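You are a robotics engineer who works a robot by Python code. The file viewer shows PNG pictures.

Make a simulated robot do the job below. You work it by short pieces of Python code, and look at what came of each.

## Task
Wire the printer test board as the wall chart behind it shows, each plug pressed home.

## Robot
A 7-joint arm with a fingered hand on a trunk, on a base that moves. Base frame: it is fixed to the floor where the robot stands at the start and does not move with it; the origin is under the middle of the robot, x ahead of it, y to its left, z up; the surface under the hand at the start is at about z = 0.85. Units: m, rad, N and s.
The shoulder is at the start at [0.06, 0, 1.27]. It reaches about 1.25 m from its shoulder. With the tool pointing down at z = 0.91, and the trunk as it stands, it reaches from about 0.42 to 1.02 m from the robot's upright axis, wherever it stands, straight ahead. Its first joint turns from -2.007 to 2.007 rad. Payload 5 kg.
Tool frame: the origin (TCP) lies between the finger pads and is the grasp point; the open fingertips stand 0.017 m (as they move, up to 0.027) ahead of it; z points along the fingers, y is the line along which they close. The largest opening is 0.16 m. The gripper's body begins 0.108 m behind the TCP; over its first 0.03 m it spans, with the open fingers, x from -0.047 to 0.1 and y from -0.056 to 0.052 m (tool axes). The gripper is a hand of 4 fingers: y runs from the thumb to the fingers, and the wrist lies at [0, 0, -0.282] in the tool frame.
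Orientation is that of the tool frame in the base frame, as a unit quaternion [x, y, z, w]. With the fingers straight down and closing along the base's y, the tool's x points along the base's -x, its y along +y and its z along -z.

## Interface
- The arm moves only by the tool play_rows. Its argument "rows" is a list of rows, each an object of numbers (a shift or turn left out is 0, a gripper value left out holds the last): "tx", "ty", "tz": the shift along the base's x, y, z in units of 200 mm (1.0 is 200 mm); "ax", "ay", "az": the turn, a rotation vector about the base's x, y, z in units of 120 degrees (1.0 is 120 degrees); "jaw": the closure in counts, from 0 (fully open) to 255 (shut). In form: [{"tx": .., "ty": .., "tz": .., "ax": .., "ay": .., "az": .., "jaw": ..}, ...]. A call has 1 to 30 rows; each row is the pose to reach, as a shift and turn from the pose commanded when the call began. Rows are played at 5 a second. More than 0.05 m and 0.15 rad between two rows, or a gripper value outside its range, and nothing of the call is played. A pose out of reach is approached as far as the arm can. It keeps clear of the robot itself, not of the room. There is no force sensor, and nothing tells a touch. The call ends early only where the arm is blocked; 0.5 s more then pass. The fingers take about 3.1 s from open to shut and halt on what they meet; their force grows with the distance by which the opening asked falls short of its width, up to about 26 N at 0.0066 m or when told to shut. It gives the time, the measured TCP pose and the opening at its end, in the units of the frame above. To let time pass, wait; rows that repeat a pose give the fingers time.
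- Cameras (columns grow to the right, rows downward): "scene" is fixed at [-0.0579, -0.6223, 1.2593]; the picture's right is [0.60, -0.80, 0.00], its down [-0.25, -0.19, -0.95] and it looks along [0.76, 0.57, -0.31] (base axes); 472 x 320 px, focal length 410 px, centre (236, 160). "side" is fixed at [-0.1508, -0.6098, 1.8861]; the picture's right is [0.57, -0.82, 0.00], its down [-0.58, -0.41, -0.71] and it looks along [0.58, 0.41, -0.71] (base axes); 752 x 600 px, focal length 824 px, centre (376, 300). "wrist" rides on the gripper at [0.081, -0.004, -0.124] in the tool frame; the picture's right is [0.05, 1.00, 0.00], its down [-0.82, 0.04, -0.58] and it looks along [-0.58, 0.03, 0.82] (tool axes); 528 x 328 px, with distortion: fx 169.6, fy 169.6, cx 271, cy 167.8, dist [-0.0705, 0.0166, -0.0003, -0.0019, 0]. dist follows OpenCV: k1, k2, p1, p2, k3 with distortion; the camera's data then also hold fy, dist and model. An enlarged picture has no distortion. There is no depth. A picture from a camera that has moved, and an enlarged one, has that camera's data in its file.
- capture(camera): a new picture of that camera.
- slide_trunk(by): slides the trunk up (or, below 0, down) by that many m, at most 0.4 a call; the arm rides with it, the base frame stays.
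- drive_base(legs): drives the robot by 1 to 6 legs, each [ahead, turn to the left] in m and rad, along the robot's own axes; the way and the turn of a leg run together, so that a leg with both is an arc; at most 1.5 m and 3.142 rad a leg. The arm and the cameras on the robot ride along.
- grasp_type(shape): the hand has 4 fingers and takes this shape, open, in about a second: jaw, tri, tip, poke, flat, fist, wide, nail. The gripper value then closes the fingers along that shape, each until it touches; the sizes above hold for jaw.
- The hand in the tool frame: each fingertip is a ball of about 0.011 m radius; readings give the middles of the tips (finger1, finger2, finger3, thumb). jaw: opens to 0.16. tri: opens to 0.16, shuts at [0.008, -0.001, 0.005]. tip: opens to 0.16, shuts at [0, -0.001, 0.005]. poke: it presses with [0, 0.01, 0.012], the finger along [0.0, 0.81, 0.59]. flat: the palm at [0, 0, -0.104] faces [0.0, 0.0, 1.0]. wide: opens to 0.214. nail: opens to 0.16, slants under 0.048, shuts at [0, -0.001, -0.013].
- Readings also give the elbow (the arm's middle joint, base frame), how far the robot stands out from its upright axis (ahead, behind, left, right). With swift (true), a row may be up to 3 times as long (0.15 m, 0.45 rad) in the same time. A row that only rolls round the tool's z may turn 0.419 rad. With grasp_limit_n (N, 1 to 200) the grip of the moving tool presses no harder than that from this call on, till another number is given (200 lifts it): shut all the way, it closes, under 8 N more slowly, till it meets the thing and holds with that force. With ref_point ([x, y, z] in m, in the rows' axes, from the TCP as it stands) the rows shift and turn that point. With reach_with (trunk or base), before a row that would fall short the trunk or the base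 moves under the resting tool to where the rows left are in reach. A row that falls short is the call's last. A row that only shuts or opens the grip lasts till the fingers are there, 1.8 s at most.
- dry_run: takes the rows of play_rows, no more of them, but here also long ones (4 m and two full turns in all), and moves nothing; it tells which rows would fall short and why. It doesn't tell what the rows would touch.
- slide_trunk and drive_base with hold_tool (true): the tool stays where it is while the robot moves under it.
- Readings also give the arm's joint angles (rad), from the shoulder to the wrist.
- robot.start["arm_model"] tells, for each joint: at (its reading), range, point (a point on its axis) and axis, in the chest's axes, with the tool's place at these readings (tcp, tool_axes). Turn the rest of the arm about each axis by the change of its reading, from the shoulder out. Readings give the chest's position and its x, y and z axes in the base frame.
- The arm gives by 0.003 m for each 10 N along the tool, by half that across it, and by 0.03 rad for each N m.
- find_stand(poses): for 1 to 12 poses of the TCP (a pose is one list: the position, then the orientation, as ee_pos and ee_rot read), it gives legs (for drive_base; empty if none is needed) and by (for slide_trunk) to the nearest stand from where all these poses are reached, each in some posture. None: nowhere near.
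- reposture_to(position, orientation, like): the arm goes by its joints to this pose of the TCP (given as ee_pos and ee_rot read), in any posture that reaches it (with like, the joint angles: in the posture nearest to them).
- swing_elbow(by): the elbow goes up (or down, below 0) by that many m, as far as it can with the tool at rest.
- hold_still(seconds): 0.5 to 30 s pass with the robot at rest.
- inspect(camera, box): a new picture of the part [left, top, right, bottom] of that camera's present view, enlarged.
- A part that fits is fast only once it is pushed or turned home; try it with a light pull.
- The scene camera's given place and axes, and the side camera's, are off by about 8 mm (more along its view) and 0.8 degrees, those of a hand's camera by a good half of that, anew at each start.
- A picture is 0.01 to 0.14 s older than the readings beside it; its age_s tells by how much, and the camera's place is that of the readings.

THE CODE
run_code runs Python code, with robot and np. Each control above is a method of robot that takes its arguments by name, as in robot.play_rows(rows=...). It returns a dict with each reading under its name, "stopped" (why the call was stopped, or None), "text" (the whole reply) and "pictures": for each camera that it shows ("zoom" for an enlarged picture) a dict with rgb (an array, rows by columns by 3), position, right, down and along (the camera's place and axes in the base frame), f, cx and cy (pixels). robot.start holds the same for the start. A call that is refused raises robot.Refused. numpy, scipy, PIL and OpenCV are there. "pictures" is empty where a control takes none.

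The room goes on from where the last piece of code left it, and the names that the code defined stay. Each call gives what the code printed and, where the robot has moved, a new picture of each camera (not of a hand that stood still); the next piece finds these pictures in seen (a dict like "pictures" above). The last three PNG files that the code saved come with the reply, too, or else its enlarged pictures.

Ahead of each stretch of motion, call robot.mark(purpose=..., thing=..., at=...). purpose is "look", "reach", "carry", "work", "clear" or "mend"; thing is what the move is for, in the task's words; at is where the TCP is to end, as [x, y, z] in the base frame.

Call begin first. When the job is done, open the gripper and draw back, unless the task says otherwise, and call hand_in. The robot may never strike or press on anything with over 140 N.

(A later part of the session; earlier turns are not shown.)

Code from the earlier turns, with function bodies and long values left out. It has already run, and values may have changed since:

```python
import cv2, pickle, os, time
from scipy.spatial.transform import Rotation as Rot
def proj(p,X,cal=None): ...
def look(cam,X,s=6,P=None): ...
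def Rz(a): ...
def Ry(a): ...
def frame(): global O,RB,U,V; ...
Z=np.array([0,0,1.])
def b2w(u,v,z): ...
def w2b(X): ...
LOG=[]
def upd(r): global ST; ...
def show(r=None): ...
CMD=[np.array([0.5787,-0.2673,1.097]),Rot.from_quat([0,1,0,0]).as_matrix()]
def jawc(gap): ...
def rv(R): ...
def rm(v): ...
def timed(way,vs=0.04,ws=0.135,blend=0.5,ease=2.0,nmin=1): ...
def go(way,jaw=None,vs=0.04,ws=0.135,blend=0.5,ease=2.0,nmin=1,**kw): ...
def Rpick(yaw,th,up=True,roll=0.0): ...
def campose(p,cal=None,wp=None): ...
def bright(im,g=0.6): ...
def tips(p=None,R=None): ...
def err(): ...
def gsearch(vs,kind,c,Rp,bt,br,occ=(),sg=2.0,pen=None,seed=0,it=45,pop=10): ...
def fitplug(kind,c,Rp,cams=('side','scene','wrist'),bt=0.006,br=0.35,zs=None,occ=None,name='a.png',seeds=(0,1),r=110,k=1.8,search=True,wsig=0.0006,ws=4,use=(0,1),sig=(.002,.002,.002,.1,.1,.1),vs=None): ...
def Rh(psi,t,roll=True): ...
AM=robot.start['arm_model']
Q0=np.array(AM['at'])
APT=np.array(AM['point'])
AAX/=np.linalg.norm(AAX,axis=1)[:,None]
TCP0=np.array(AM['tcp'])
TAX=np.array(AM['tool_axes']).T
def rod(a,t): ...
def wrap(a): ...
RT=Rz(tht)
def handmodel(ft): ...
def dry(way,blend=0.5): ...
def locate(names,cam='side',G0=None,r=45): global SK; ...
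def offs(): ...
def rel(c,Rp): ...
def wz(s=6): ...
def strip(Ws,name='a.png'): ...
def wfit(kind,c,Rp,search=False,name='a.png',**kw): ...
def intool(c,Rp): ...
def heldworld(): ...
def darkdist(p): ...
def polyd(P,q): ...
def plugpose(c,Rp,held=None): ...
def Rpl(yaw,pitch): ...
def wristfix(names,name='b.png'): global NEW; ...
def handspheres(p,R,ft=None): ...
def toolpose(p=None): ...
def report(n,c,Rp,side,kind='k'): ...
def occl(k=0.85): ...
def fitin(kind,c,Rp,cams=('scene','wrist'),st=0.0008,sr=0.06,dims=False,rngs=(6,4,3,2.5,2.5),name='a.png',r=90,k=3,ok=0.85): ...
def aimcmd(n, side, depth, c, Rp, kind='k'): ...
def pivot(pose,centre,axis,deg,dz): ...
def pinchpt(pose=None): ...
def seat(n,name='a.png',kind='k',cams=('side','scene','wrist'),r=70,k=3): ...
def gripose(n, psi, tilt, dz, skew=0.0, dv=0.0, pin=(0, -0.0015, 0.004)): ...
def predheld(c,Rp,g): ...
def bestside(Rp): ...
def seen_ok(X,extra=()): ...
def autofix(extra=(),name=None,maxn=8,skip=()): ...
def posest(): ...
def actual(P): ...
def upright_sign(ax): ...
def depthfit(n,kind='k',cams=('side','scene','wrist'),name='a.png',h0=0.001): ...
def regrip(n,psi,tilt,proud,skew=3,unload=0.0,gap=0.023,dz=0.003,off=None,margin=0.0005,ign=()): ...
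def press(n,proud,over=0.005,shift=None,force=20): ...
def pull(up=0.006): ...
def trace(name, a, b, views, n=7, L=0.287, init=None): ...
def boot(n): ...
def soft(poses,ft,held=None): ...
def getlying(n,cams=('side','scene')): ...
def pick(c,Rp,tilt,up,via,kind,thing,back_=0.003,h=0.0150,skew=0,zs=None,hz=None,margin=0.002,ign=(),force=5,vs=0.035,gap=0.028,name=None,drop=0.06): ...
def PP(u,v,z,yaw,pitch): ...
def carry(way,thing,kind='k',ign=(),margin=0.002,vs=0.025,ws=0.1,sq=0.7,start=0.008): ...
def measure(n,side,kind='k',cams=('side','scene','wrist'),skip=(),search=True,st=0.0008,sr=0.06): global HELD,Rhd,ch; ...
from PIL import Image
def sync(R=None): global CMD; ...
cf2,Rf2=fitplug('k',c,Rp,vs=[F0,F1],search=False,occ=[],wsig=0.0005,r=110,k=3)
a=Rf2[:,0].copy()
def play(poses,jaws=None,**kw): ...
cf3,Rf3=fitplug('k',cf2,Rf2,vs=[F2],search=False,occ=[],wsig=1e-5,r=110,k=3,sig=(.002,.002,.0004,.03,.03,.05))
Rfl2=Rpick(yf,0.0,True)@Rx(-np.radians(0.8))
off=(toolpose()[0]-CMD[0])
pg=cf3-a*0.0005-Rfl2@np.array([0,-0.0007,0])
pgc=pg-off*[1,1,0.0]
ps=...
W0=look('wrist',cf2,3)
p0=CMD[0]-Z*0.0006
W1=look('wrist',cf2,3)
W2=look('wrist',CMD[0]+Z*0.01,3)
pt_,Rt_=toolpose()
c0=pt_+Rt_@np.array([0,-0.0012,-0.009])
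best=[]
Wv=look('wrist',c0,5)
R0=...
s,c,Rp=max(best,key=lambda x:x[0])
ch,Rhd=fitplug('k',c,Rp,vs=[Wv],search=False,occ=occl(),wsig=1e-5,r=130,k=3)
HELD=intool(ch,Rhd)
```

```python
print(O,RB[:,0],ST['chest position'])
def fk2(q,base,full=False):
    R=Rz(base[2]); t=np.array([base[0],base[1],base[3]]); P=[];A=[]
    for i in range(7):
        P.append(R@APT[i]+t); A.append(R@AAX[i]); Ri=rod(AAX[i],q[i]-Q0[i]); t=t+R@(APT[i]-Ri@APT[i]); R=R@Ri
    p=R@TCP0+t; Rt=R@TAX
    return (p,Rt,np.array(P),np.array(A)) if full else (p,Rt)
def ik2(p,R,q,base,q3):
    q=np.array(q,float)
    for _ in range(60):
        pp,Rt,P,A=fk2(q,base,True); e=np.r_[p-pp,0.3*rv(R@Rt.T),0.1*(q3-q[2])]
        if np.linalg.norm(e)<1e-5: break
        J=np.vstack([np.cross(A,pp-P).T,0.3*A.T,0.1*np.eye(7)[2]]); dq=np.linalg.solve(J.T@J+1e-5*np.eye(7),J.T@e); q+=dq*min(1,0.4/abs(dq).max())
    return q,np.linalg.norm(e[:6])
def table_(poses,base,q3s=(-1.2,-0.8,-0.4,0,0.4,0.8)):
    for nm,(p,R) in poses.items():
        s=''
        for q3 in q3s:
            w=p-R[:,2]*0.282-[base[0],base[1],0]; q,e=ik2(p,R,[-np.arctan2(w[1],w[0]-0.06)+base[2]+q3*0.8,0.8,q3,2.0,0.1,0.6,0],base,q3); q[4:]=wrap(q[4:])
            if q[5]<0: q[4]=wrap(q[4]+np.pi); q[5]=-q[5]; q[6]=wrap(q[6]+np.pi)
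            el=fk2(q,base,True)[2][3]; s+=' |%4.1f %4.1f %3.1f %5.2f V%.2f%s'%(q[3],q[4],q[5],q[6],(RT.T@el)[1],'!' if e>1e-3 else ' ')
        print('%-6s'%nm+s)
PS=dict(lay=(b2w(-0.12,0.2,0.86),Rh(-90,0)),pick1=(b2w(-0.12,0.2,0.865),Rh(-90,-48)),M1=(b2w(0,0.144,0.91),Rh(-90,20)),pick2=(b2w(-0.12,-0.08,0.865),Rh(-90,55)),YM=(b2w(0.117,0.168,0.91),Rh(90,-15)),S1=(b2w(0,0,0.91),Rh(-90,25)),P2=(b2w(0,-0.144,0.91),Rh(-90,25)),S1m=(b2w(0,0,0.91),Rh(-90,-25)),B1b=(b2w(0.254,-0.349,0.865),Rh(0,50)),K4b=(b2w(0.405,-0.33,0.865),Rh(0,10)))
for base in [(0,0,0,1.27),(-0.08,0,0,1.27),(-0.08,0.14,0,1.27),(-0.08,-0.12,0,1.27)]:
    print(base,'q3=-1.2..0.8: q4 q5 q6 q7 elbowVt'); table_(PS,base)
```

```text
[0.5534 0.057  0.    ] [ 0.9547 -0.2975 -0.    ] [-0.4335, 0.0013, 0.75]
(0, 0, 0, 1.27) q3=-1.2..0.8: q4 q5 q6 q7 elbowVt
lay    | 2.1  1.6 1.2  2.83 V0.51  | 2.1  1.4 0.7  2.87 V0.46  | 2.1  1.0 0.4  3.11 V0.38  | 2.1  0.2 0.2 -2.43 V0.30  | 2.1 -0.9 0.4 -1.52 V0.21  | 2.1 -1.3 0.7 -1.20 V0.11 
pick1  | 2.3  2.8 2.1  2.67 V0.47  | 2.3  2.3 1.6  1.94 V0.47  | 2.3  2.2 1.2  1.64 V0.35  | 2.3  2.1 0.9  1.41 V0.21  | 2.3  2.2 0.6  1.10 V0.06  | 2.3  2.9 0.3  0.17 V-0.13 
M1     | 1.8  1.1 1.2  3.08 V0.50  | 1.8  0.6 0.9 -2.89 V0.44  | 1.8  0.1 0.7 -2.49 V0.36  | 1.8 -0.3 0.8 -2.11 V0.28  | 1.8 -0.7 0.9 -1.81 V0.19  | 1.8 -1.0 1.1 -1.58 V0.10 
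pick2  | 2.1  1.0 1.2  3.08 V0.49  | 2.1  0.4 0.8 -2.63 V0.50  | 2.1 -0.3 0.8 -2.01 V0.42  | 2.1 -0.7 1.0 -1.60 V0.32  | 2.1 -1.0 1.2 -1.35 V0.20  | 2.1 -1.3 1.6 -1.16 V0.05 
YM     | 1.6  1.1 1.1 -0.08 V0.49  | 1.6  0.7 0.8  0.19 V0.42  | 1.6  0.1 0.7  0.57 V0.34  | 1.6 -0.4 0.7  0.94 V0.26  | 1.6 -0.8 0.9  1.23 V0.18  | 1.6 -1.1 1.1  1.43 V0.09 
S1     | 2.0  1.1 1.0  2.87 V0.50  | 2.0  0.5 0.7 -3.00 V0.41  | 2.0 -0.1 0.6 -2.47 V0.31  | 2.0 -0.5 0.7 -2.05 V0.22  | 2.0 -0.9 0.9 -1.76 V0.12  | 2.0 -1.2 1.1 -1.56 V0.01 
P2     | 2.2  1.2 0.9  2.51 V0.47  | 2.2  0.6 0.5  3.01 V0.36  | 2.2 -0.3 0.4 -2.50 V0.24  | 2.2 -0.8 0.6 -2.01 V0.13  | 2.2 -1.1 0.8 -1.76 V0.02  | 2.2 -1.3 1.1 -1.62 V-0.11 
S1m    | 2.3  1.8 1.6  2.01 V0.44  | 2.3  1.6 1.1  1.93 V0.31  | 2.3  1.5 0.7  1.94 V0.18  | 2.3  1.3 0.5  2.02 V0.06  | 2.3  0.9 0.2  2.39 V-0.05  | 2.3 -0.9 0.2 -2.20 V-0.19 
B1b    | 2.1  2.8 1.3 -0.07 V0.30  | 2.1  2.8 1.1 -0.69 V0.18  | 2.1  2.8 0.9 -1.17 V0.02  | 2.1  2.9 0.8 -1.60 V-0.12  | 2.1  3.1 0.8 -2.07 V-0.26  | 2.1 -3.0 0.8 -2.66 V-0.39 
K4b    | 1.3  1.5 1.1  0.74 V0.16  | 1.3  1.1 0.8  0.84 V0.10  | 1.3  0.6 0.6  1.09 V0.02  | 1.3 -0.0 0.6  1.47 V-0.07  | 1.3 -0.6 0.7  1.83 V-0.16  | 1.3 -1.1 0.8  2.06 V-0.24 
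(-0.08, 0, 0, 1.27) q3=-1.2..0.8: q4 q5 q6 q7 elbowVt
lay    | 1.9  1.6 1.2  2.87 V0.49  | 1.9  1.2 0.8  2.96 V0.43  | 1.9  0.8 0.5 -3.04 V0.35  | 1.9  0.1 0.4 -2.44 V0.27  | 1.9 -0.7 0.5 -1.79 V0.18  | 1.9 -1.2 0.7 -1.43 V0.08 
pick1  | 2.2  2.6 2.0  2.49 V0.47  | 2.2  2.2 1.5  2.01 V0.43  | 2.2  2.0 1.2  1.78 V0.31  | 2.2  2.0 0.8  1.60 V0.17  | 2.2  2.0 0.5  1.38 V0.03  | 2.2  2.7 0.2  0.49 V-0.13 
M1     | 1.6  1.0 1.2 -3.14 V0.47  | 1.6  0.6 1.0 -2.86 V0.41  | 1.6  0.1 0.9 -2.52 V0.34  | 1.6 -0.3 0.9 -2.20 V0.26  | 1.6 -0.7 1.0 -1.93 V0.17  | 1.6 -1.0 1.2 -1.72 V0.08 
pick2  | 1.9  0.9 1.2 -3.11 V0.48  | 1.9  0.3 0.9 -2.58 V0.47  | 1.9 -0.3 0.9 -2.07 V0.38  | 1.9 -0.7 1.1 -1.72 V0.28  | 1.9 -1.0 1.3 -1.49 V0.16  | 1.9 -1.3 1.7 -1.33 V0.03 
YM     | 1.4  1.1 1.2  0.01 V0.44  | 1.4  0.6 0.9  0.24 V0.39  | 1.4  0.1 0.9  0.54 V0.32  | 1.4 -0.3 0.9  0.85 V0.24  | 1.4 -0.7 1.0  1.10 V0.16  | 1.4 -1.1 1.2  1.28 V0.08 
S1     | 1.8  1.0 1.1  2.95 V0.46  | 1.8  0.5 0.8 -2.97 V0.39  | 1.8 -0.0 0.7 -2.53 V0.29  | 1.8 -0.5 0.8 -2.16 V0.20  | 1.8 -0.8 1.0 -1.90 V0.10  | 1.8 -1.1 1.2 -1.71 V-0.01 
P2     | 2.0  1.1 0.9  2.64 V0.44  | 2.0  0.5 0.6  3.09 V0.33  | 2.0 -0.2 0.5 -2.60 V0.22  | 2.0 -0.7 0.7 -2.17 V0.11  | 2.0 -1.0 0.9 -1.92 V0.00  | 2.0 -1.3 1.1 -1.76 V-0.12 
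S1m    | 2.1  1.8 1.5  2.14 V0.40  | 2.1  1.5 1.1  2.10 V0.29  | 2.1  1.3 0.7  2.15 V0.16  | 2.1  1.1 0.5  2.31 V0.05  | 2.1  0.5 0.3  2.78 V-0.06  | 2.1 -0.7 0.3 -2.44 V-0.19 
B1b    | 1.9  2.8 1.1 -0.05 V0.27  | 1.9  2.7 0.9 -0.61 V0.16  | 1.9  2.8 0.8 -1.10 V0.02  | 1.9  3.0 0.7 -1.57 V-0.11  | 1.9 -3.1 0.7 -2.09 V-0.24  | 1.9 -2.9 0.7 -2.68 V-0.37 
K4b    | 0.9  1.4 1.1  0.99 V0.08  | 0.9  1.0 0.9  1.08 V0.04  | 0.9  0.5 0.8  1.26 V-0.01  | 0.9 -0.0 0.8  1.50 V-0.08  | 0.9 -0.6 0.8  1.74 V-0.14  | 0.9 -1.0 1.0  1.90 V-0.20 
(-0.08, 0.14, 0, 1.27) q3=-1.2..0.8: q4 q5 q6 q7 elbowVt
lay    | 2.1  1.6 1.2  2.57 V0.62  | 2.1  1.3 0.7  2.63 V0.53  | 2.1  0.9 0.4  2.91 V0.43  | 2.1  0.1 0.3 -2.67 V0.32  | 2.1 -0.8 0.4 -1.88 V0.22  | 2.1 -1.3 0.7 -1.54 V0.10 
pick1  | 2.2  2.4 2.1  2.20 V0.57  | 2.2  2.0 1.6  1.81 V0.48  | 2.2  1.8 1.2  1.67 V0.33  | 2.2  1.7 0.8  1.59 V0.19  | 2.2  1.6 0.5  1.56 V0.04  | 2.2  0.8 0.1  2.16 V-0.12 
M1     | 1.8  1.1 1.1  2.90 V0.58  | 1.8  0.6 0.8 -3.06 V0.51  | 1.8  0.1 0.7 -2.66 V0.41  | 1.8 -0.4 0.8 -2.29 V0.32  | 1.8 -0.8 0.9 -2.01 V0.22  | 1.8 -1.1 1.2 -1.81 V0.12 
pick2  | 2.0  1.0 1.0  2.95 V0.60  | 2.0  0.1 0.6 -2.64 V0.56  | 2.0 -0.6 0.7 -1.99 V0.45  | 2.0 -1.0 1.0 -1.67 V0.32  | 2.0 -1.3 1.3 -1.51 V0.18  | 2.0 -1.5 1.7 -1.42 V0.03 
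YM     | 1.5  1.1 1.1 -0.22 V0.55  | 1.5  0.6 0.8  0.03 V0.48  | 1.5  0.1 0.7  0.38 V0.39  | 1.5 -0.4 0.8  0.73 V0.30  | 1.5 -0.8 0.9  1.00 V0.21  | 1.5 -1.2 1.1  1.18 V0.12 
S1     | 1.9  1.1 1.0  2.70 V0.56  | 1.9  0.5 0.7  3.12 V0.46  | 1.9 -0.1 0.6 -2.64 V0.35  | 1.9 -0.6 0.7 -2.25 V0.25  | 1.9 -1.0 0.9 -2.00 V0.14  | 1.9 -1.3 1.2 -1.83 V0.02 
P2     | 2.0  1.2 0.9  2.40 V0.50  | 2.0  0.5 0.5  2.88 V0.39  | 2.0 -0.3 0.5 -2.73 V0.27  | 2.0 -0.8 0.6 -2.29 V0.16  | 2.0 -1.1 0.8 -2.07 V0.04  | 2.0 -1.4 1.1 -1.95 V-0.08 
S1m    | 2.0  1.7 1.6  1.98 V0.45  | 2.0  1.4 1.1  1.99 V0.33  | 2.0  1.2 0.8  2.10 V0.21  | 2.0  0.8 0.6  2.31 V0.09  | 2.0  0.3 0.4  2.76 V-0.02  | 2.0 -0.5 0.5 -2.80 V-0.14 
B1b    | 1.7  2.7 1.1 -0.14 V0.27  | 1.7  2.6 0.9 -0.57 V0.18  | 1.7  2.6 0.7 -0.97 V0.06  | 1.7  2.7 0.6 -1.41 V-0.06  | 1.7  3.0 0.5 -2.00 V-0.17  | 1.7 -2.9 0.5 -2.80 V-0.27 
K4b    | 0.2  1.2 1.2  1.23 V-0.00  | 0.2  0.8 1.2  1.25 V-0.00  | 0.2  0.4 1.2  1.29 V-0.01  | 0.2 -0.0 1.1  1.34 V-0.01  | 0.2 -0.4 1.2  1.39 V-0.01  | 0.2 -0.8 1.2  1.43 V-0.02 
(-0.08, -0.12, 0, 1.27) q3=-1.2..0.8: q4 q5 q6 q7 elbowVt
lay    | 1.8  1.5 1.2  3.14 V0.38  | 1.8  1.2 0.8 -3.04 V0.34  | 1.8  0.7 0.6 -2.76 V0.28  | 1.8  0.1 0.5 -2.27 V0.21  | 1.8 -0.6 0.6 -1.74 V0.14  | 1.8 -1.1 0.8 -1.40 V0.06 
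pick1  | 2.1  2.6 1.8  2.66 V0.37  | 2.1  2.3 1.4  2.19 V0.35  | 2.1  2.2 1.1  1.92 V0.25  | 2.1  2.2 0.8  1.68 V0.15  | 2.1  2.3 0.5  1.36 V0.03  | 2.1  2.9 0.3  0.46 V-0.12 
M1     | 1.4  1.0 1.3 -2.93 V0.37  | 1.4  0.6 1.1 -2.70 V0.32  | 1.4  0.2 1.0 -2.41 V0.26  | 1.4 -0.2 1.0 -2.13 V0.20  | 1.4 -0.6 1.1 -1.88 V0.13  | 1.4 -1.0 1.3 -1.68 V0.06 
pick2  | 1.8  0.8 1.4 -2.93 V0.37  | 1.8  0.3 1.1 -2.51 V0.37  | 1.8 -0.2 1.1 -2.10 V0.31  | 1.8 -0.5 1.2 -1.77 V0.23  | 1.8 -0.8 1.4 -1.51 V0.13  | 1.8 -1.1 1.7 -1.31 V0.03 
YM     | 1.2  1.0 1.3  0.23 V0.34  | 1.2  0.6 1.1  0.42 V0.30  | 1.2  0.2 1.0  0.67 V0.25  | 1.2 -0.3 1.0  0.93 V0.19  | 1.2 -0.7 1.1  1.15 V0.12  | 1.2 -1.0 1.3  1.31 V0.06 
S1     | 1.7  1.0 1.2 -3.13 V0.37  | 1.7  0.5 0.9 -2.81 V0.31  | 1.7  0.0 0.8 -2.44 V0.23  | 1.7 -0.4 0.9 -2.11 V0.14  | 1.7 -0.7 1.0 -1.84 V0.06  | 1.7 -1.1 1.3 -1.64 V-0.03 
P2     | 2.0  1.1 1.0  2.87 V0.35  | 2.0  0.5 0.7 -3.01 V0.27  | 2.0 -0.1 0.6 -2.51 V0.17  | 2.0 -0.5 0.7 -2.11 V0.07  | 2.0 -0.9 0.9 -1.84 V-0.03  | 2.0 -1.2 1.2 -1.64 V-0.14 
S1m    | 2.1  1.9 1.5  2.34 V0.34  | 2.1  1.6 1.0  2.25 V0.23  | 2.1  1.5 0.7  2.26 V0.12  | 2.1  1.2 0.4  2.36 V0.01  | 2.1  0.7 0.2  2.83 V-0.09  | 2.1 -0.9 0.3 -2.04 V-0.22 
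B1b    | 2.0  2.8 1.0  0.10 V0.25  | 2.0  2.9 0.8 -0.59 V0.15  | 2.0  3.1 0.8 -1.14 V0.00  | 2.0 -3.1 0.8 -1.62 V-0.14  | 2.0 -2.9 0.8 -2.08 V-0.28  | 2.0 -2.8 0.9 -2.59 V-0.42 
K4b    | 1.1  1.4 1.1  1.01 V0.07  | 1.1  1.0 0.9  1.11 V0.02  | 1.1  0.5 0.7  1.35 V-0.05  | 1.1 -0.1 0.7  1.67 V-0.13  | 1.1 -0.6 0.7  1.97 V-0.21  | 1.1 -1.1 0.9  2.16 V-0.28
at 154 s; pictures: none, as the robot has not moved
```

```python
for L_ in LOG:
    f=np.array(L_['fingertips']); print(L_['clock'],L_['shape'],'gap %.1f'%(L_['finger_gap']*1e3),'idle %.3f %.3f'%(f[0,1],f[0,2]),'f %.1f %.1f th %.1f %.1f'%(f[1,1]*1e3,f[1,2]*1e3,f[3,1]*1e3,f[3,2]*1e3),'uvz',w2b(np.array(L_['ee_pos'])).round(3),'q',np.round(L_['joint angles'],1)[[2,4,5,6]])
```

```text
0.9 tip gap 160.1 idle 0.123 -0.014 f 90.6 6.6 th -92.8 3.5 uvz [ 0.121 -0.301  1.097] q [ 0.4 -0.3  0.7 -1.8]
4.2 tip gap 30.7 idle 0.122 -0.013 f 24.7 6.3 th -27.5 3.9 uvz [-0.127 -0.287  0.904] q [ 0.1 -1.5  0.8 -1.3]
5.6 tip gap 31.3 idle 0.122 -0.013 f 24.7 6.3 th -27.4 3.8 uvz [-0.124 -0.287  0.869] q [ 0.1 -1.5  0.8 -1.2]
6.9 tip gap 20.7 idle 0.107 -0.001 f 12.0 1.8 th -19.8 1.7 uvz [-0.123 -0.286  0.867] q [ 0.1 -1.5  0.8 -1.3]
8.2 tip gap 15.4 idle 0.096 0.004 f 12.2 4.0 th -20.2 3.4 uvz [-0.124 -0.281  0.912] q [ 0.1 -1.4  0.8 -1.4]
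12.5 tip gap 0.0 idle 0.098 0.003 f 5.8 5.7 th -9.8 2.1 uvz [0.003 0.134 0.928] q [ 1.  -0.6  0.2 -2.6]
13.9 tip gap 27.7 idle 0.125 -0.015 f 25.4 6.1 th -26.9 4.1 uvz [-0.017  0.135  0.999] q [ 1.1 -0.6  0.2 -2.5]
22.5 tip gap 27.6 idle 0.125 -0.015 f 25.4 6.1 th -26.9 4.1 uvz [-0.128  0.079  0.938] q [-0.   0.5  0.9  1.8]
25.2 tip gap 89.0 idle 0.125 -0.015 f 54.6 7.4 th -57.6 4.3 uvz [ 0.004 -0.028  0.915] q [-0.2  0.3  0.1  1.8]
28.4 tip gap 90.5 idle 0.125 -0.015 f 54.3 6.1 th -57.8 4.5 uvz [ 0.091 -0.002  0.885] q [-0.2  0.2  0.2  1.8]
29.3 tip gap 84.4 idle 0.123 -0.013 f 51.9 5.9 th -55.3 3.8 uvz [0.097 0.005 0.886] q [-0.2  0.2  0.2  1.8]
33.1 tip gap 27.7 idle 0.125 -0.015 f 25.7 6.8 th -27.0 3.8 uvz [-0.156  0.117  0.89 ] q [0.2 1.1 0.5 1.8]
34.4 tip gap 27.7 idle 0.125 -0.015 f 25.7 6.8 th -27.0 3.8 uvz [-0.155  0.12   0.869] q [0.2 1.1 0.5 1.7]
35.7 tip gap 11.6 idle 0.121 -0.012 f 13.1 6.1 th -19.9 3.6 uvz [-0.155  0.122  0.869] q [0.2 1.1 0.5 1.7]
37.2 tip gap 9.9 idle 0.110 -0.003 f 13.8 7.2 th -19.9 3.6 uvz [-0.13   0.131  0.876] q [0.2 1.  0.6 1.8]
38.7 tip gap 9.9 idle 0.111 -0.003 f 13.8 7.2 th -19.9 3.6 uvz [-0.13   0.131  0.876] q [0.2 1.  0.6 1.8]
41.8 tip gap 10.2 idle 0.109 -0.004 f 14.2 5.5 th -19.9 3.6 uvz [-0.164  0.204  1.085] q [0.1 0.4 1.  2.2]
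46.4 tip gap 10.4 idle 0.106 -0.001 f 14.9 6.5 th -18.9 4.0 uvz [-0.089  0.129  1.13 ] q [ 0.1 -0.1  0.5  1.4]
53.2 tip gap 10.7 idle 0.108 -0.003 f 13.1 6.0 th -18.9 4.0 uvz [0.003 0.094 0.922] q [ 1.   0.9 -0.1 -1.2]
55.1 tip gap 11.0 idle 0.108 -0.003 f 13.1 6.0 th -18.9 4.0 uvz [0.003 0.094 0.91 ] q [ 1.   0.8 -0.1 -1.2]
56.8 tip gap 11.1 idle 0.100 0.002 f 13.1 6.0 th -18.9 4.0 uvz [0.004 0.094 0.907] q [ 1.   1.1 -0.3 -1.1]
58.1 tip gap 11.3 idle 0.096 0.004 f 11.4 4.8 th -19.4 4.0 uvz [0.004 0.094 0.902] q [ 1.   1.  -0.4 -1.1]
60.0 tip gap 24.0 idle 0.125 -0.015 f 21.8 5.4 th -23.8 4.6 uvz [0.    0.107 0.908] q [ 0.9  1.4 -0.5 -1.1]
61.4 tip gap 12.4 idle 0.113 -0.005 f 13.5 5.2 th -17.8 3.0 uvz [0.001 0.108 0.906] q [ 0.9  1.4 -0.5 -1.1]
62.5 tip gap 13.1 idle 0.099 0.003 f 13.5 5.2 th -17.8 3.0 uvz [0.    0.109 0.902] q [ 0.9  1.3 -0.5 -1.1]
63.8 tip gap 13.1 idle 0.108 -0.002 f 15.3 5.5 th -20.4 2.9 uvz [0.002 0.11  0.905] q [ 0.9  1.4 -0.5 -1.1]
65.4 tip gap 27.4 idle 0.125 -0.013 f 24.1 7.2 th -27.1 4.8 uvz [0.002 0.11  0.905] q [ 0.9  1.4 -0.5 -1.1]
69.5 tip gap 27.1 idle 0.123 -0.015 f 24.1 7.2 th -27.1 4.8 uvz [-0.094  0.231  0.892] q [ 0.9  2.2 -0.9 -0.2]
70.4 tip gap 27.4 idle 0.123 -0.015 f 24.1 7.2 th -26.4 3.5 uvz [-0.095  0.231  0.872] q [ 0.8  2.2 -0.8 -0.2]
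71.9 tip gap 9.2 idle 0.119 -0.010 f 14.4 7.6 th -18.2 3.9 uvz [-0.095  0.231  0.872] q [ 0.8  2.2 -0.8 -0.2]
76.6 tip gap 7.8 idle 0.108 -0.003 f 14.4 7.6 th -18.2 3.9 uvz [0.104 0.222 0.917] q [ 0.3  1.  -1.4  1.3]
78.6 tip gap 7.8 idle 0.110 -0.004 f 14.4 7.6 th -18.2 3.9 uvz [0.105 0.224 0.909] q [ 0.3  1.  -1.4  1.3]
80.7 tip gap 6.8 idle 0.107 -0.001 f 12.7 6.6 th -18.3 5.0 uvz [0.109 0.223 0.906] q [ 0.4  1.4 -0.8  0.7]
82.6 tip gap 6.3 idle 0.093 0.004 f 12.5 6.5 th -16.3 3.4 uvz [0.107 0.225 0.903] q [ 0.4  1.4 -0.8  0.7]
84.5 tip gap 24.1 idle 0.125 -0.016 f 22.4 5.4 th -24.0 4.6 uvz [0.115 0.224 0.907] q [ 0.5  1.7 -0.7  0.3]
85.9 tip gap 16.0 idle 0.109 -0.002 f 12.6 4.1 th -18.2 3.3 uvz [0.117 0.222 0.908] q [ 0.5  1.7 -0.7  0.3]
87.7 tip gap 16.2 idle 0.103 0.002 f 12.6 4.1 th -17.7 2.2 uvz [0.117 0.224 0.902] q [ 0.5  1.7 -0.7  0.3]
89.0 tip gap 12.5 idle 0.110 -0.003 f 14.9 6.0 th -18.6 4.4 uvz [0.115 0.224 0.905] q [ 0.5  1.7 -0.7  0.3]
90.5 tip gap 28.1 idle 0.124 -0.013 f 24.0 6.9 th -26.5 3.5 uvz [0.116 0.224 0.905] q [ 0.5  1.7 -0.7  0.3]
93.2 tip gap 28.2 idle 0.124 -0.014 f 24.0 6.9 th -26.5 3.5 uvz [0.056 0.163 1.074] q [ 0.9  2.3 -0.9 -0.1]
98.3 tip gap 28.6 idle 0.124 -0.014 f 24.0 6.9 th -26.5 3.5 uvz [ 0.333 -0.308  0.87 ] q [ 0.6  0.5 -0.5  0.4]
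100.0 tip gap 13.2 idle 0.114 -0.006 f 14.4 5.8 th -19.4 3.5 uvz [ 0.334 -0.308  0.87 ] q [ 0.6  0.5 -0.5  0.4]
106.2 tip gap 13.1 idle 0.100 0.002 f 14.4 5.8 th -19.4 2.5 uvz [-0.03  -0.098  1.187] q [-1.   0.3  0.9  1.9]
112.3 tip gap 0.1 idle 0.100 0.002 f 7.4 7.5 th -12.3 3.9 uvz [-0.002  0.133  0.923] q [-0.4  1.8  1.2  1.7]
128.7 tip gap 28.0 idle 0.124 -0.015 f 25.4 6.0 th -26.7 3.1 uvz [-0.2   0.15  1.03] q [-1.2  1.1  0.9  3. ]
129.6 nail gap 159.9 idle 0.124 -0.015 f 88.4 7.2 th -88.4 5.5 uvz [-0.2   0.15  1.03] q [-1.2  1.1  0.9  3. ]
132.9 nail gap 22.4 idle 0.123 -0.014 f 20.8 -12.0 th -25.1 -14.2 uvz [-0.13   0.051  1.05 ] q [-1.   0.8  0.6  1.5]
135.6 nail gap 22.3 idle 0.125 -0.015 f 20.8 -12.0 th -23.9 -13.8 uvz [-0.543 -0.078  1.05 ] q [-1.   0.8  0.6  1.5]
140.9 nail gap 22.3 idle 0.125 -0.015 f 20.8 -12.0 th -23.9 -13.8 uvz [-0.544 -0.078  0.651] q [-1.   0.8  0.6  1.5]
145.4 nail gap 24.9 idle 0.125 -0.015 f 22.5 -12.2 th -25.8 -14.2 uvz [-0.617  0.212  0.07 ] q [-0.3  1.3  0.3  1.6]
146.1 nail gap 24.9 idle 0.125 -0.015 f 22.5 -12.2 th -25.8 -14.2 uvz [-0.616  0.215  0.056] q [-0.3  1.3  0.3  1.6]
148.6 nail gap 24.9 idle 0.125 -0.015 f 22.5 -12.2 th -25.8 -14.2 uvz [-0.616  0.215  0.056] q [-0.3  1.3  0.3  1.5]
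150.3 nail gap 24.9 idle 0.125 -0.015 f 22.5 -12.2 th -25.8 -14.2 uvz [-0.619  0.219 -0.001] q [-0.3  1.3  0.3  1.6]
150.6 nail gap 24.9 idle 0.125 -0.015 f 22.5 -12.2 th -25.8 -14.2 uvz [-0.619  0.219 -0.001] q [-0.3  1.3  0.3  1.6]
152.1 nail gap 11.8 idle 0.115 -0.006 f 14.8 -12.3 th -19.0 -13.5 uvz [-0.618  0.216  0.   ] q [-0.3  1.3  0.3  1.6]
153.6 nail gap 11.5 idle 0.100 0.002 f 14.8 -12.3 th -19.0 -13.5 uvz [-0.617  0.217  0.031] q [-0.3  1.3  0.3  1.5]
at 154 s; pictures: none, as the robot has not moved
```

```python
way=[(CMD[0]+np.array([0.03,-0.02,0.16]),CMD[1]),(np.array([0.12,0.22,0.52]),Rpick(np.radians(-25),0.0,True))]
r=dry(way); assert 'every' in r['text']
robot.mark(purpose='mend',thing='black lead that fell on the floor',at=way[-1][0].tolist())
go(way,255,vs=0.03,ws=0.1,ease=3,grasp_limit_n=10); show()
def inhand(kind='k',name='a.png',pits=(0,),s=5,br=(0.08,0.25,0.08),bt=0.003):
    global HELD,ch,Rhd
    c0,R0=heldworld(); Wv=look('wrist',c0,s); best=[]
    for pit in pits:
        c,Rp,sc=gsearch([Wv],kind,c0,R0@Ry(np.radians(pit)),bt,br,occl(),seed=0); best.append((sc,c,Rp))
    sc,c,Rp=max(best,key=lambda x:x[0]); ch,Rhd=fitplug(kind,c,Rp,vs=[Wv],search=False,occ=occl(),wsig=1e-5,r=150,k=2.6,name=name); rel(ch,Rhd); HELD=intool(ch,Rhd)
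    print('  score %.2f thetap %.1f'%(sc,np.degrees(np.arcsin(HELD[1][2,0]))))
inhand(pits=(0,-20))
```

```text
dry 14 rows: every row is in reach
t 158.4 stop None pos [0.12, 0.2194, 0.5206] rot [0.976, -0.216, -0.001, -0.001] gap 0.0096
 tips [[0.0298, 0.0953, 0.005], [-0.0001, 0.0151, -0.012], [-0.0304, 0.0964, 0.0036], [-0.0003, -0.019, -0.0135]]
 q [-1.161, 0.684, -0.923, 2.129, 0.841, 0.75, 1.679] elbow [-0.2064, 0.2928, 1.1193]
uvz [-0.4662  0.0269  0.5269] yaw(board),pitch,roll [174.1 -17.8  -1.3] low 0.5177 wcam [0. 0. 0.] sd [0.27 0.11 0.35] [0.7 0.6 0.3] [(162, 0.69)] 1s
  finger, thumb in plug frame [ 0.5 16.8  4. ] [  0.2 -17.3   5. ]
  score 0.58 thetap -17.5
at 160 s; pictures: scene, wrist, side, a.png
```

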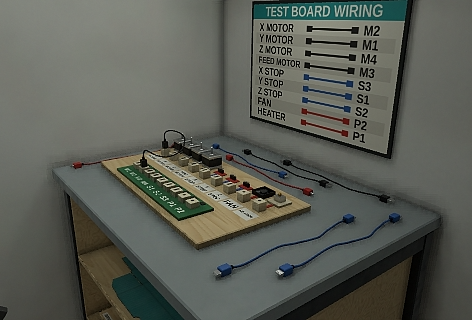

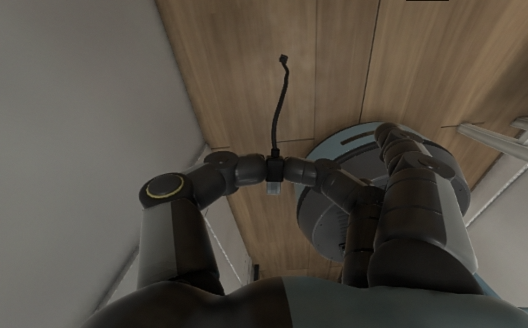

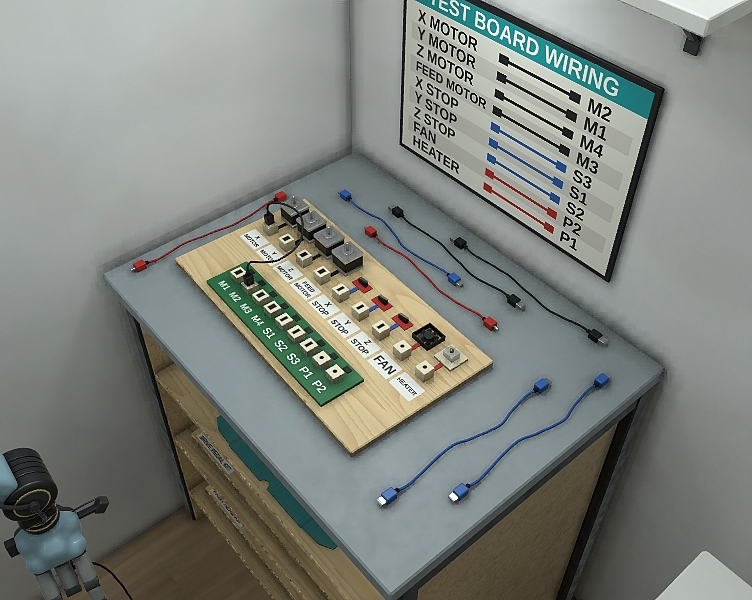

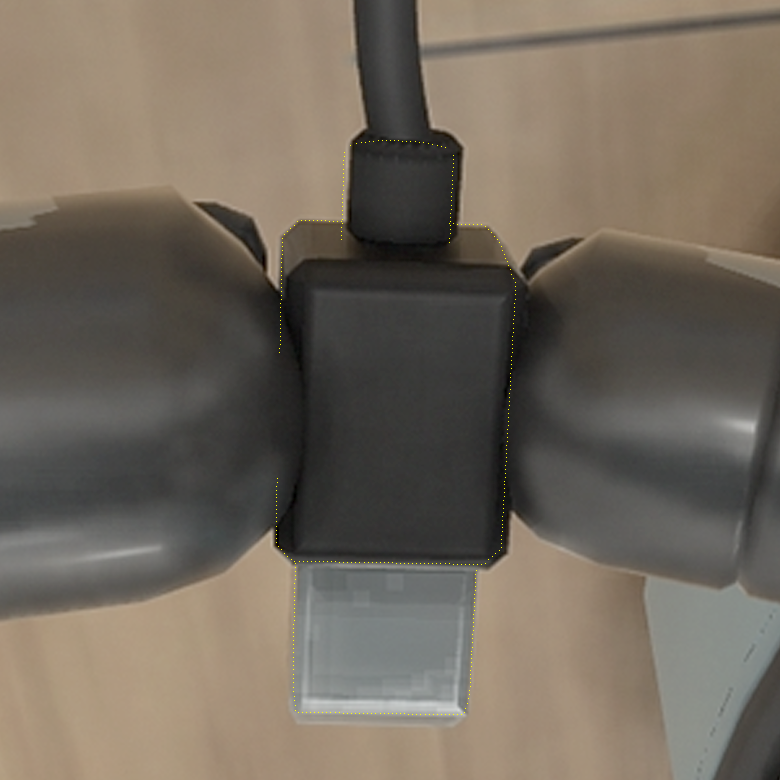

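```python
r=upd(robot.slide_trunk(by=0.4)); r=upd(robot.slide_trunk(by=0.2)); show(); sync()
PS=dict(start=(b2w(-0.11,0.02,1.21),Rh(-90,-25)),mid=(b2w(-0.115,0.1,1.0),Rh(-90,-35)),lay=(b2w(-0.125,0.2,0.86),Rh(-90,-46)),lift=(b2w(-0.1,0.16,0.93),Rh(-90,-20)),M1=(b2w(0,0.144,0.90),Rh(-90,22)),pick2=(b2w(-0.12,-0.06,0.865),Rh(-90,50)),YM=(b2w(0.117,0.168,0.91),Rh(90,-15)),K3a=(b2w(0.35,0.129,0.865),Rh(90,20)))
for base in [(-0.06,0,0,1.35),(-0.06,0,0,1.27)]:
    print(base); table_(PS,base,q3s=(-0.4,0,0.4,0.7,1.0,1.3))
```

```text
t 170.7 stop None pos [0.1182, 0.2204, 1.1193] rot [0.976, -0.216, -0.001, -0.001] gap 0.0092
 tips [[0.0291, 0.0942, 0.0055], [-0.0001, 0.0151, -0.012], [-0.0299, 0.0952, 0.0044], [-0.0003, -0.019, -0.0135]]
 q [-1.166, 0.689, -0.932, 2.131, 0.848, 0.754, 1.674] elbow [-0.2067, 0.2958, 1.7176]
base [-0.4362, -0.0015, 0.002] trunk [-0.705, 0.285] ee [0.1182 0.2204 1.1193] cam [0.1182 0.2196 1.1184] fk [0.118  0.218  1.1191] stands [0.655, 0.31, 0.385, 0.35]
(-0.06, 0, 0, 1.35)
start  | 2.4  0.9 0.7  2.67 V0.07  | 2.4  0.8 0.6  2.77 V0.03  | 2.4  0.7 0.6  2.88 V-0.00  | 2.4  0.5 0.5  3.01 V-0.04  | 2.4  0.3 0.5 -3.04 V-0.09  | 2.4 -0.3 0.5 -2.53 V-0.18 
mid    | 2.3  1.8 0.9  1.83 V0.23  | 2.3  1.8 0.6  1.74 V0.12  | 2.3  1.8 0.3  1.61 V-0.00  | 2.3  2.2 0.1  1.07 V-0.10  | 2.3 -1.8 0.3 -1.29 V-0.22  | 2.3 -1.8 0.8 -1.52 V-0.32 
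lay    | 2.1  2.2 1.2  1.71 V0.35  | 2.1  2.1 0.9  1.46 V0.20  | 2.1  2.2 0.5  1.12 V0.04  | 2.1  2.7 0.3  0.37 V-0.10  | 2.1 -2.3 0.4 -1.24 V-0.23  | 2.1 -2.1 1.0 -1.88 V-0.23 
lift   | 2.1  1.7 0.6  2.18 V0.32  | 2.1  1.6 0.3  2.11 V0.21  | 2.1  1.4 0.0  2.22 V0.09  | 2.1 -1.6 0.2 -1.19 V-0.00  | 2.1 -1.7 0.6 -1.27 V-0.11  | 2.1 -1.8 1.1 -1.40 V-0.19 
M1     | 1.6  0.2 0.8 -2.51 V0.37  | 1.6 -0.4 0.8 -2.11 V0.29  | 1.6 -0.8 0.9 -1.81 V0.20  | 1.6 -1.1 1.1 -1.65 V0.12  | 1.6 -1.4 1.4 -1.56 V0.05  | 1.6 -1.6 1.7 -1.53 V0.00 
pick2  | 1.9 -0.2 0.8 -2.11 V0.41  | 1.9 -0.7 0.9 -1.67 V0.31  | 1.9 -1.1 1.2 -1.41 V0.18  | 1.9 -1.3 1.5 -1.30 V0.07  | 1.9 -1.6 1.9 -1.25 V-0.04  | 1.9 -1.9 2.4 -1.34 V-0.11 
YM     | 1.4  0.2 0.7  0.54 V0.34  | 1.4 -0.3 0.8  0.91 V0.26  | 1.4 -0.8 0.9  1.19 V0.17  | 1.4 -1.1 1.1  1.33 V0.11  | 1.4 -1.4 1.3  1.40 V0.05  | 1.4 -1.7 1.5  1.41 V0.01 
K3a    | 0.8  0.9 0.9 -0.19 V0.18  | 0.8  0.5 0.8 -0.01 V0.12  | 0.8 -0.1 0.8  0.23 V0.06  | 0.8 -0.5 0.8  0.41 V0.02  | 0.8 -0.9 0.9  0.56 V-0.02  | 0.8 -1.2 1.0  0.64 V-0.04 
(-0.06, 0, 0, 1.27)
start  | 2.3  0.7 0.8  2.93 V0.03  | 2.3  0.6 0.8  2.96 V0.02  | 2.3  0.6 0.8  3.00 V0.00  | 2.3  0.5 0.8  3.04 V-0.01  | 2.3  0.5 0.7  3.10 V-0.03  | 2.3  0.3 0.7 -3.02 V-0.08 
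mid    | 2.4  1.6 0.8  2.02 V0.18  | 2.4  1.5 0.6  2.02 V0.09  | 2.4  1.4 0.4  2.05 V0.00  | 2.4  1.2 0.2  2.22 V-0.07  | 2.4 -1.0 0.1 -1.91 V-0.17  | 2.4 -1.5 0.5 -1.52 V-0.29 
lay    | 2.2  2.1 1.1  1.75 V0.32  | 2.2  2.0 0.8  1.55 V0.19  | 2.2  2.1 0.5  1.28 V0.05  | 2.2  2.5 0.3  0.72 V-0.07  | 2.2 -2.4 0.3 -0.92 V-0.20  | 2.2 -2.0 0.8 -1.58 V-0.26 
lift   | 2.2  1.5 0.6  2.38 V0.27  | 2.2  1.3 0.3  2.50 V0.18  | 2.2  0.5 0.1 -3.09 V0.09  | 2.2 -1.0 0.2 -1.72 V0.01  | 2.2 -1.4 0.5 -1.40 V-0.09  | 2.2 -1.6 0.9 -1.36 V-0.18 
M1     | 1.7  0.1 0.8 -2.49 V0.35  | 1.7 -0.3 0.9 -2.15 V0.27  | 1.7 -0.7 1.0 -1.88 V0.18  | 1.7 -1.0 1.2 -1.71 V0.12  | 1.7 -1.2 1.4 -1.59 V0.05  | 1.7 -1.5 1.7 -1.53 V-0.00 
pick2  | 2.0 -0.3 0.8 -2.10 V0.39  | 2.0 -0.7 1.0 -1.72 V0.29  | 2.0 -1.0 1.2 -1.48 V0.17  | 2.0 -1.2 1.5 -1.35 V0.08  | 2.0 -1.4 1.8 -1.25 V-0.03  | 2.0 -1.7 2.3 -1.22 V-0.10 
YM     | 1.5  0.1 0.8  0.55 V0.33  | 1.5 -0.3 0.8  0.87 V0.25  | 1.5 -0.7 1.0  1.13 V0.17  | 1.5 -1.0 1.1  1.28 V0.10  | 1.5 -1.3 1.3  1.37 V0.05  | 1.5 -1.6 1.6  1.41 V0.00 
K3a    | 0.9  0.9 0.9 -0.18 V0.18  | 0.9  0.4 0.8  0.01 V0.12  | 0.9 -0.1 0.8  0.26 V0.05  | 0.9 -0.5 0.8  0.45 V0.00  | 0.9 -0.9 0.9  0.60 V-0.03  | 0.9 -1.2 1.1  0.70 V-0.06
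at 171 s; pictures: scene, wrist, side
```

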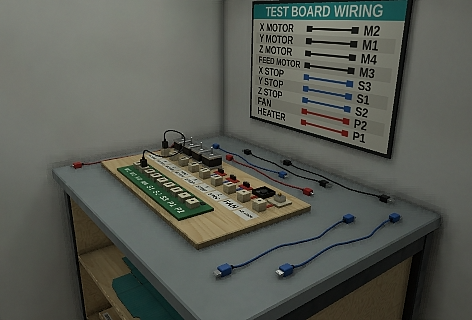

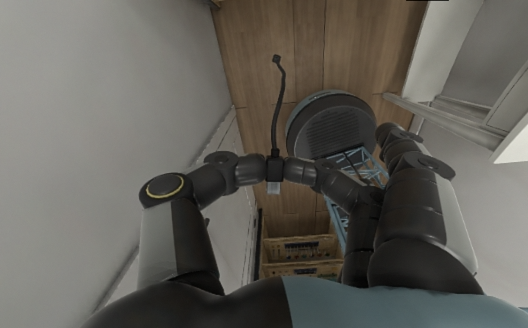

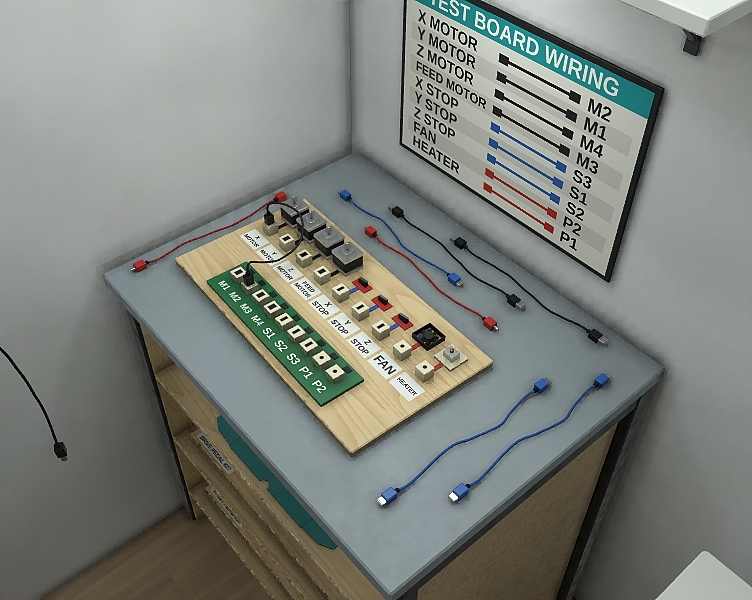

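```python
QL=np.array(AM['range'])
def track(q,poses,base,W=np.ones(7),lam=1e-4,sub=4):
    q=np.array(q,float); out=[]; p0,R0=fk2(q,base)
    for p,R in poses:
        for f in np.arange(1,sub+1)/sub:
            pt=p0+(p-p0)*f; Rt=rm(rv(R@R0.T)*f)@R0
            for _ in range(3):
                pp,Rc,P,A=fk2(q,base,True); e=np.r_[pt-pp,0.3*rv(Rt@Rc.T)]; J=np.vstack([np.cross(A,pp-P).T,0.3*A.T])*W
                dq=W*(J.T@np.linalg.solve(J@J.T+lam*np.eye(6),e))
                bad=(q+dq>QL[:,1]-0.02)|(q+dq<QL[:,0]+0.02)
                if bad.any():
                    J=J*~bad; dq=W*(J.T@np.linalg.solve(J@J.T+lam*np.eye(6),e))
                q=q+dq
        p0,R0=p,R; out.append(np.r_[q,np.linalg.norm(e)])
    return np.array(out)
def lp(L_): return np.array(L_['ee_pos']),Rot.from_quat(L_['ee_rot']).as_matrix()
def lb(L_): c=L_['chest position']; return (c[0],c[1],np.arctan2(L_['chest axes'][0][1],L_['chest axes'][0][0]),c[2])
tests=[]
for i in range(1,len(LOG)):
    a_,b_=LOG[i-1],LOG[i]
    if 'cmd' in b_ and np.abs(np.array(a_['joint angles'])-b_['joint angles']).max()>0.3: tests.append(i)
for i in tests:
    a_,b_=LOG[i-1],LOG[i]; ps=timed([lp(a_),lp(b_)],0.03,0.1,ease=0); o=track(a_['joint angles'],ps,lb(b_))
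    print(b_['clock'],'from',np.round(a_['joint angles'],2)[[2,4,5,6]],'real',np.round(b_['joint angles'],2)[[2,4,5,6]],'model',o[-1,[2,4,5,6]].round(2))
```

```text
4.2 from [ 0.43 -0.29  0.73 -1.79] real [ 0.12 -1.46  0.83 -1.25] model [ 0.12 -1.46  0.83 -1.26]
12.5 from [ 0.14 -1.37  0.84 -1.36] real [ 0.97 -0.61  0.19 -2.56] model [ 1.02 -0.88  0.23 -2.32]
22.5 from [ 1.07 -0.56  0.21 -2.51] real [-0.01  0.48  0.92  1.84] model [ 1.46 -1.13  1.49 -2.98]
25.2 from [-0.01  0.48  0.92  1.84] real [-0.2   0.26  0.07  1.77] model [-0.21  0.29  0.07  1.74]
33.1 from [-0.16  0.18  0.2   1.8 ] real [0.25 1.09 0.53 1.78] model [0.41 0.9  0.42 1.92]
41.8 from [0.21 1.02 0.58 1.83] real [0.09 0.36 1.04 2.17] model [0.08 0.36 1.04 2.17]
46.4 from [0.09 0.36 1.04 2.17] real [ 0.13 -0.08  0.46  1.43] model [ 0.14 -0.08  0.46  1.43]
53.2 from [ 0.13 -0.08  0.46  1.43] real [ 1.01  0.87 -0.09 -1.18] model [ 0.95 -0.51 -0.06  0.24]
60.0 from [ 0.99  0.99 -0.36 -1.08] real [ 0.89  1.38 -0.5  -1.14] model [ 0.92  1.37 -0.54 -1.14]
69.5 from [ 0.89  1.37 -0.5  -1.13] real [ 0.85  2.18 -0.87 -0.24] model [ 0.94  2.1  -0.94 -0.19]
76.6 from [ 0.83  2.15 -0.85 -0.23] real [ 0.28  0.96 -1.38  1.32] model [ 0.28  0.95 -1.39  1.32]
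80.7 from [ 0.26  0.98 -1.44  1.33] real [ 0.44  1.4  -0.8   0.7 ] model [ 0.44  1.4  -0.81  0.7 ]
84.5 from [ 0.43  1.39 -0.8   0.71] real [ 0.53  1.72 -0.73  0.33] model [ 0.53  1.72 -0.74  0.33]
93.2 from [ 0.52  1.72 -0.73  0.33] real [ 0.87  2.31 -0.9  -0.06] model [ 0.86  2.3  -0.89 -0.06]
98.3 from [ 0.87  2.31 -0.9  -0.06] real [ 0.62  0.55 -0.48  0.44] model [ 0.57  0.5  -0.46  0.53]
106.2 from [ 0.62  0.55 -0.47  0.44] real [-0.99  0.25  0.92  1.94] model [ 1.22  2.83 -0.94 -0.61]
112.3 from [-0.99  0.25  0.92  1.94] real [-0.38  1.81  1.17  1.74] model [-0.36  1.81  1.16  1.73]
128.7 from [-0.38  1.81  1.17  1.74] real [-1.23  1.14  0.89  3.01] model [-1.28  1.18  0.96  2.97]
132.9 from [-1.23  1.13  0.89  3.01] real [-1.02  0.76  0.6   1.51] model [ 0.97 -0.79  0.62  3.01]
145.4 from [-1.01  0.76  0.6   1.51] real [-0.34  1.34  0.34  1.61] model [-0.34  1.35  0.35  1.6 ]
158.4 from [-0.34  1.28  0.35  1.53] real [-0.92  0.84  0.75  1.68] model [-0.91  0.83  0.74  1.69]
at 171 s; pictures: none, as the robot has not moved
```

```python
_handmodel_tip=handmodel if '_handmodel_tip' not in globals() else _handmodel_tip
def handmodel(ft):
    ft=np.array(ft)
    if ft[1][2]>-0.004: return _handmodel_tip(ft)
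    n,C,Rr=_handmodel_tip(ft); keep=[i for i,m in enumerate(n) if not m.startswith(('finger','thumb'))]
    S=[(n[i],*C[i],Rr[i]) for i in keep]
    def seg(nm,a,b,r,k):
        for t in np.linspace(0,1,k): S.append((nm,*(a+(b-a)*t),r))
    for nm,tip,base,r,al,pip,w in [('finger',ft[1],np.array([0,0.033,-0.11]),0.0103,np.radians(NA[0]),np.array([0,NA[2]+0.4*(ft[1][1]-0.015),-0.055]),0.0055),('thumb',ft[3],np.array([0,-0.029,-0.105]),0.0122,np.radians(NA[1]),np.array([0,NA[3]+0.4*(ft[3][1]+0.019),-0.060]),0.007)]:
        sg=np.sign(tip[1]); dr=np.array([0,-sg*np.sin(al),np.cos(al)]); dors=np.array([0,sg*np.cos(al),np.sin(al)]); d=tip-dr*0.026
        seg(nm,tip,d,r,4); seg(nm+'mid',d,pip,r+0.0005,5); seg(nm+'prox',pip,base,r+0.001,7)
        for x in(-1,1):
            S.append((nm+'nail',*(tip+dr*0.008+dors*(r-0.0005)+[x*w,0,0]),0.001))
            for a in np.arange(8)*np.pi/4:
                S.append((nm+'DIP',*(d+[x*(r-0.001),(r+0.0013)*np.cos(a),(r+0.0013)*np.sin(a)]),0.001)); S.append((nm+'PIP',*(pip+[x*(r-0.001),(r+0.002)*np.cos(a),(r+0.002)*np.sin(a)]),0.001))
    return [s[0] for s in S],np.array([s[1:4] for s in S],float),np.array([s[4] for s in S],float)
NA=[85,85,0.062,-0.069]
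def handover(name='a.png',s=2):
    p,R=toolpose(); W=look('wrist',p+R@np.array([0,0,-0.03]),s); im=bright(W['rgb'],0.5); im=cv2.resize(im,None,fx=2.5,fy=2.5,interpolation=cv2.INTER_CUBIC)
    n,C,Rr=handmodel(ST['fingertips']); o,_=campose(W)
    for m,c,r in zip(n,C,Rr):
        if m.endswith(('DIP','PIP','nail')) and r<0.002 or m in('finger','thumb'):
            X=p+R@c; uv=proj(W,X)[0]*2.5; cv2.circle(im,(int(uv[0]),int(uv[1])),max(2,int(r/np.linalg.norm(X-o)*W['f']*2.5)),(255,255,0) if c[0]>=0 else (255,0,0),1)
    Image.fromarray(im).save(name)
handover()
```

```text
at 171 s; pictures: a.png
```

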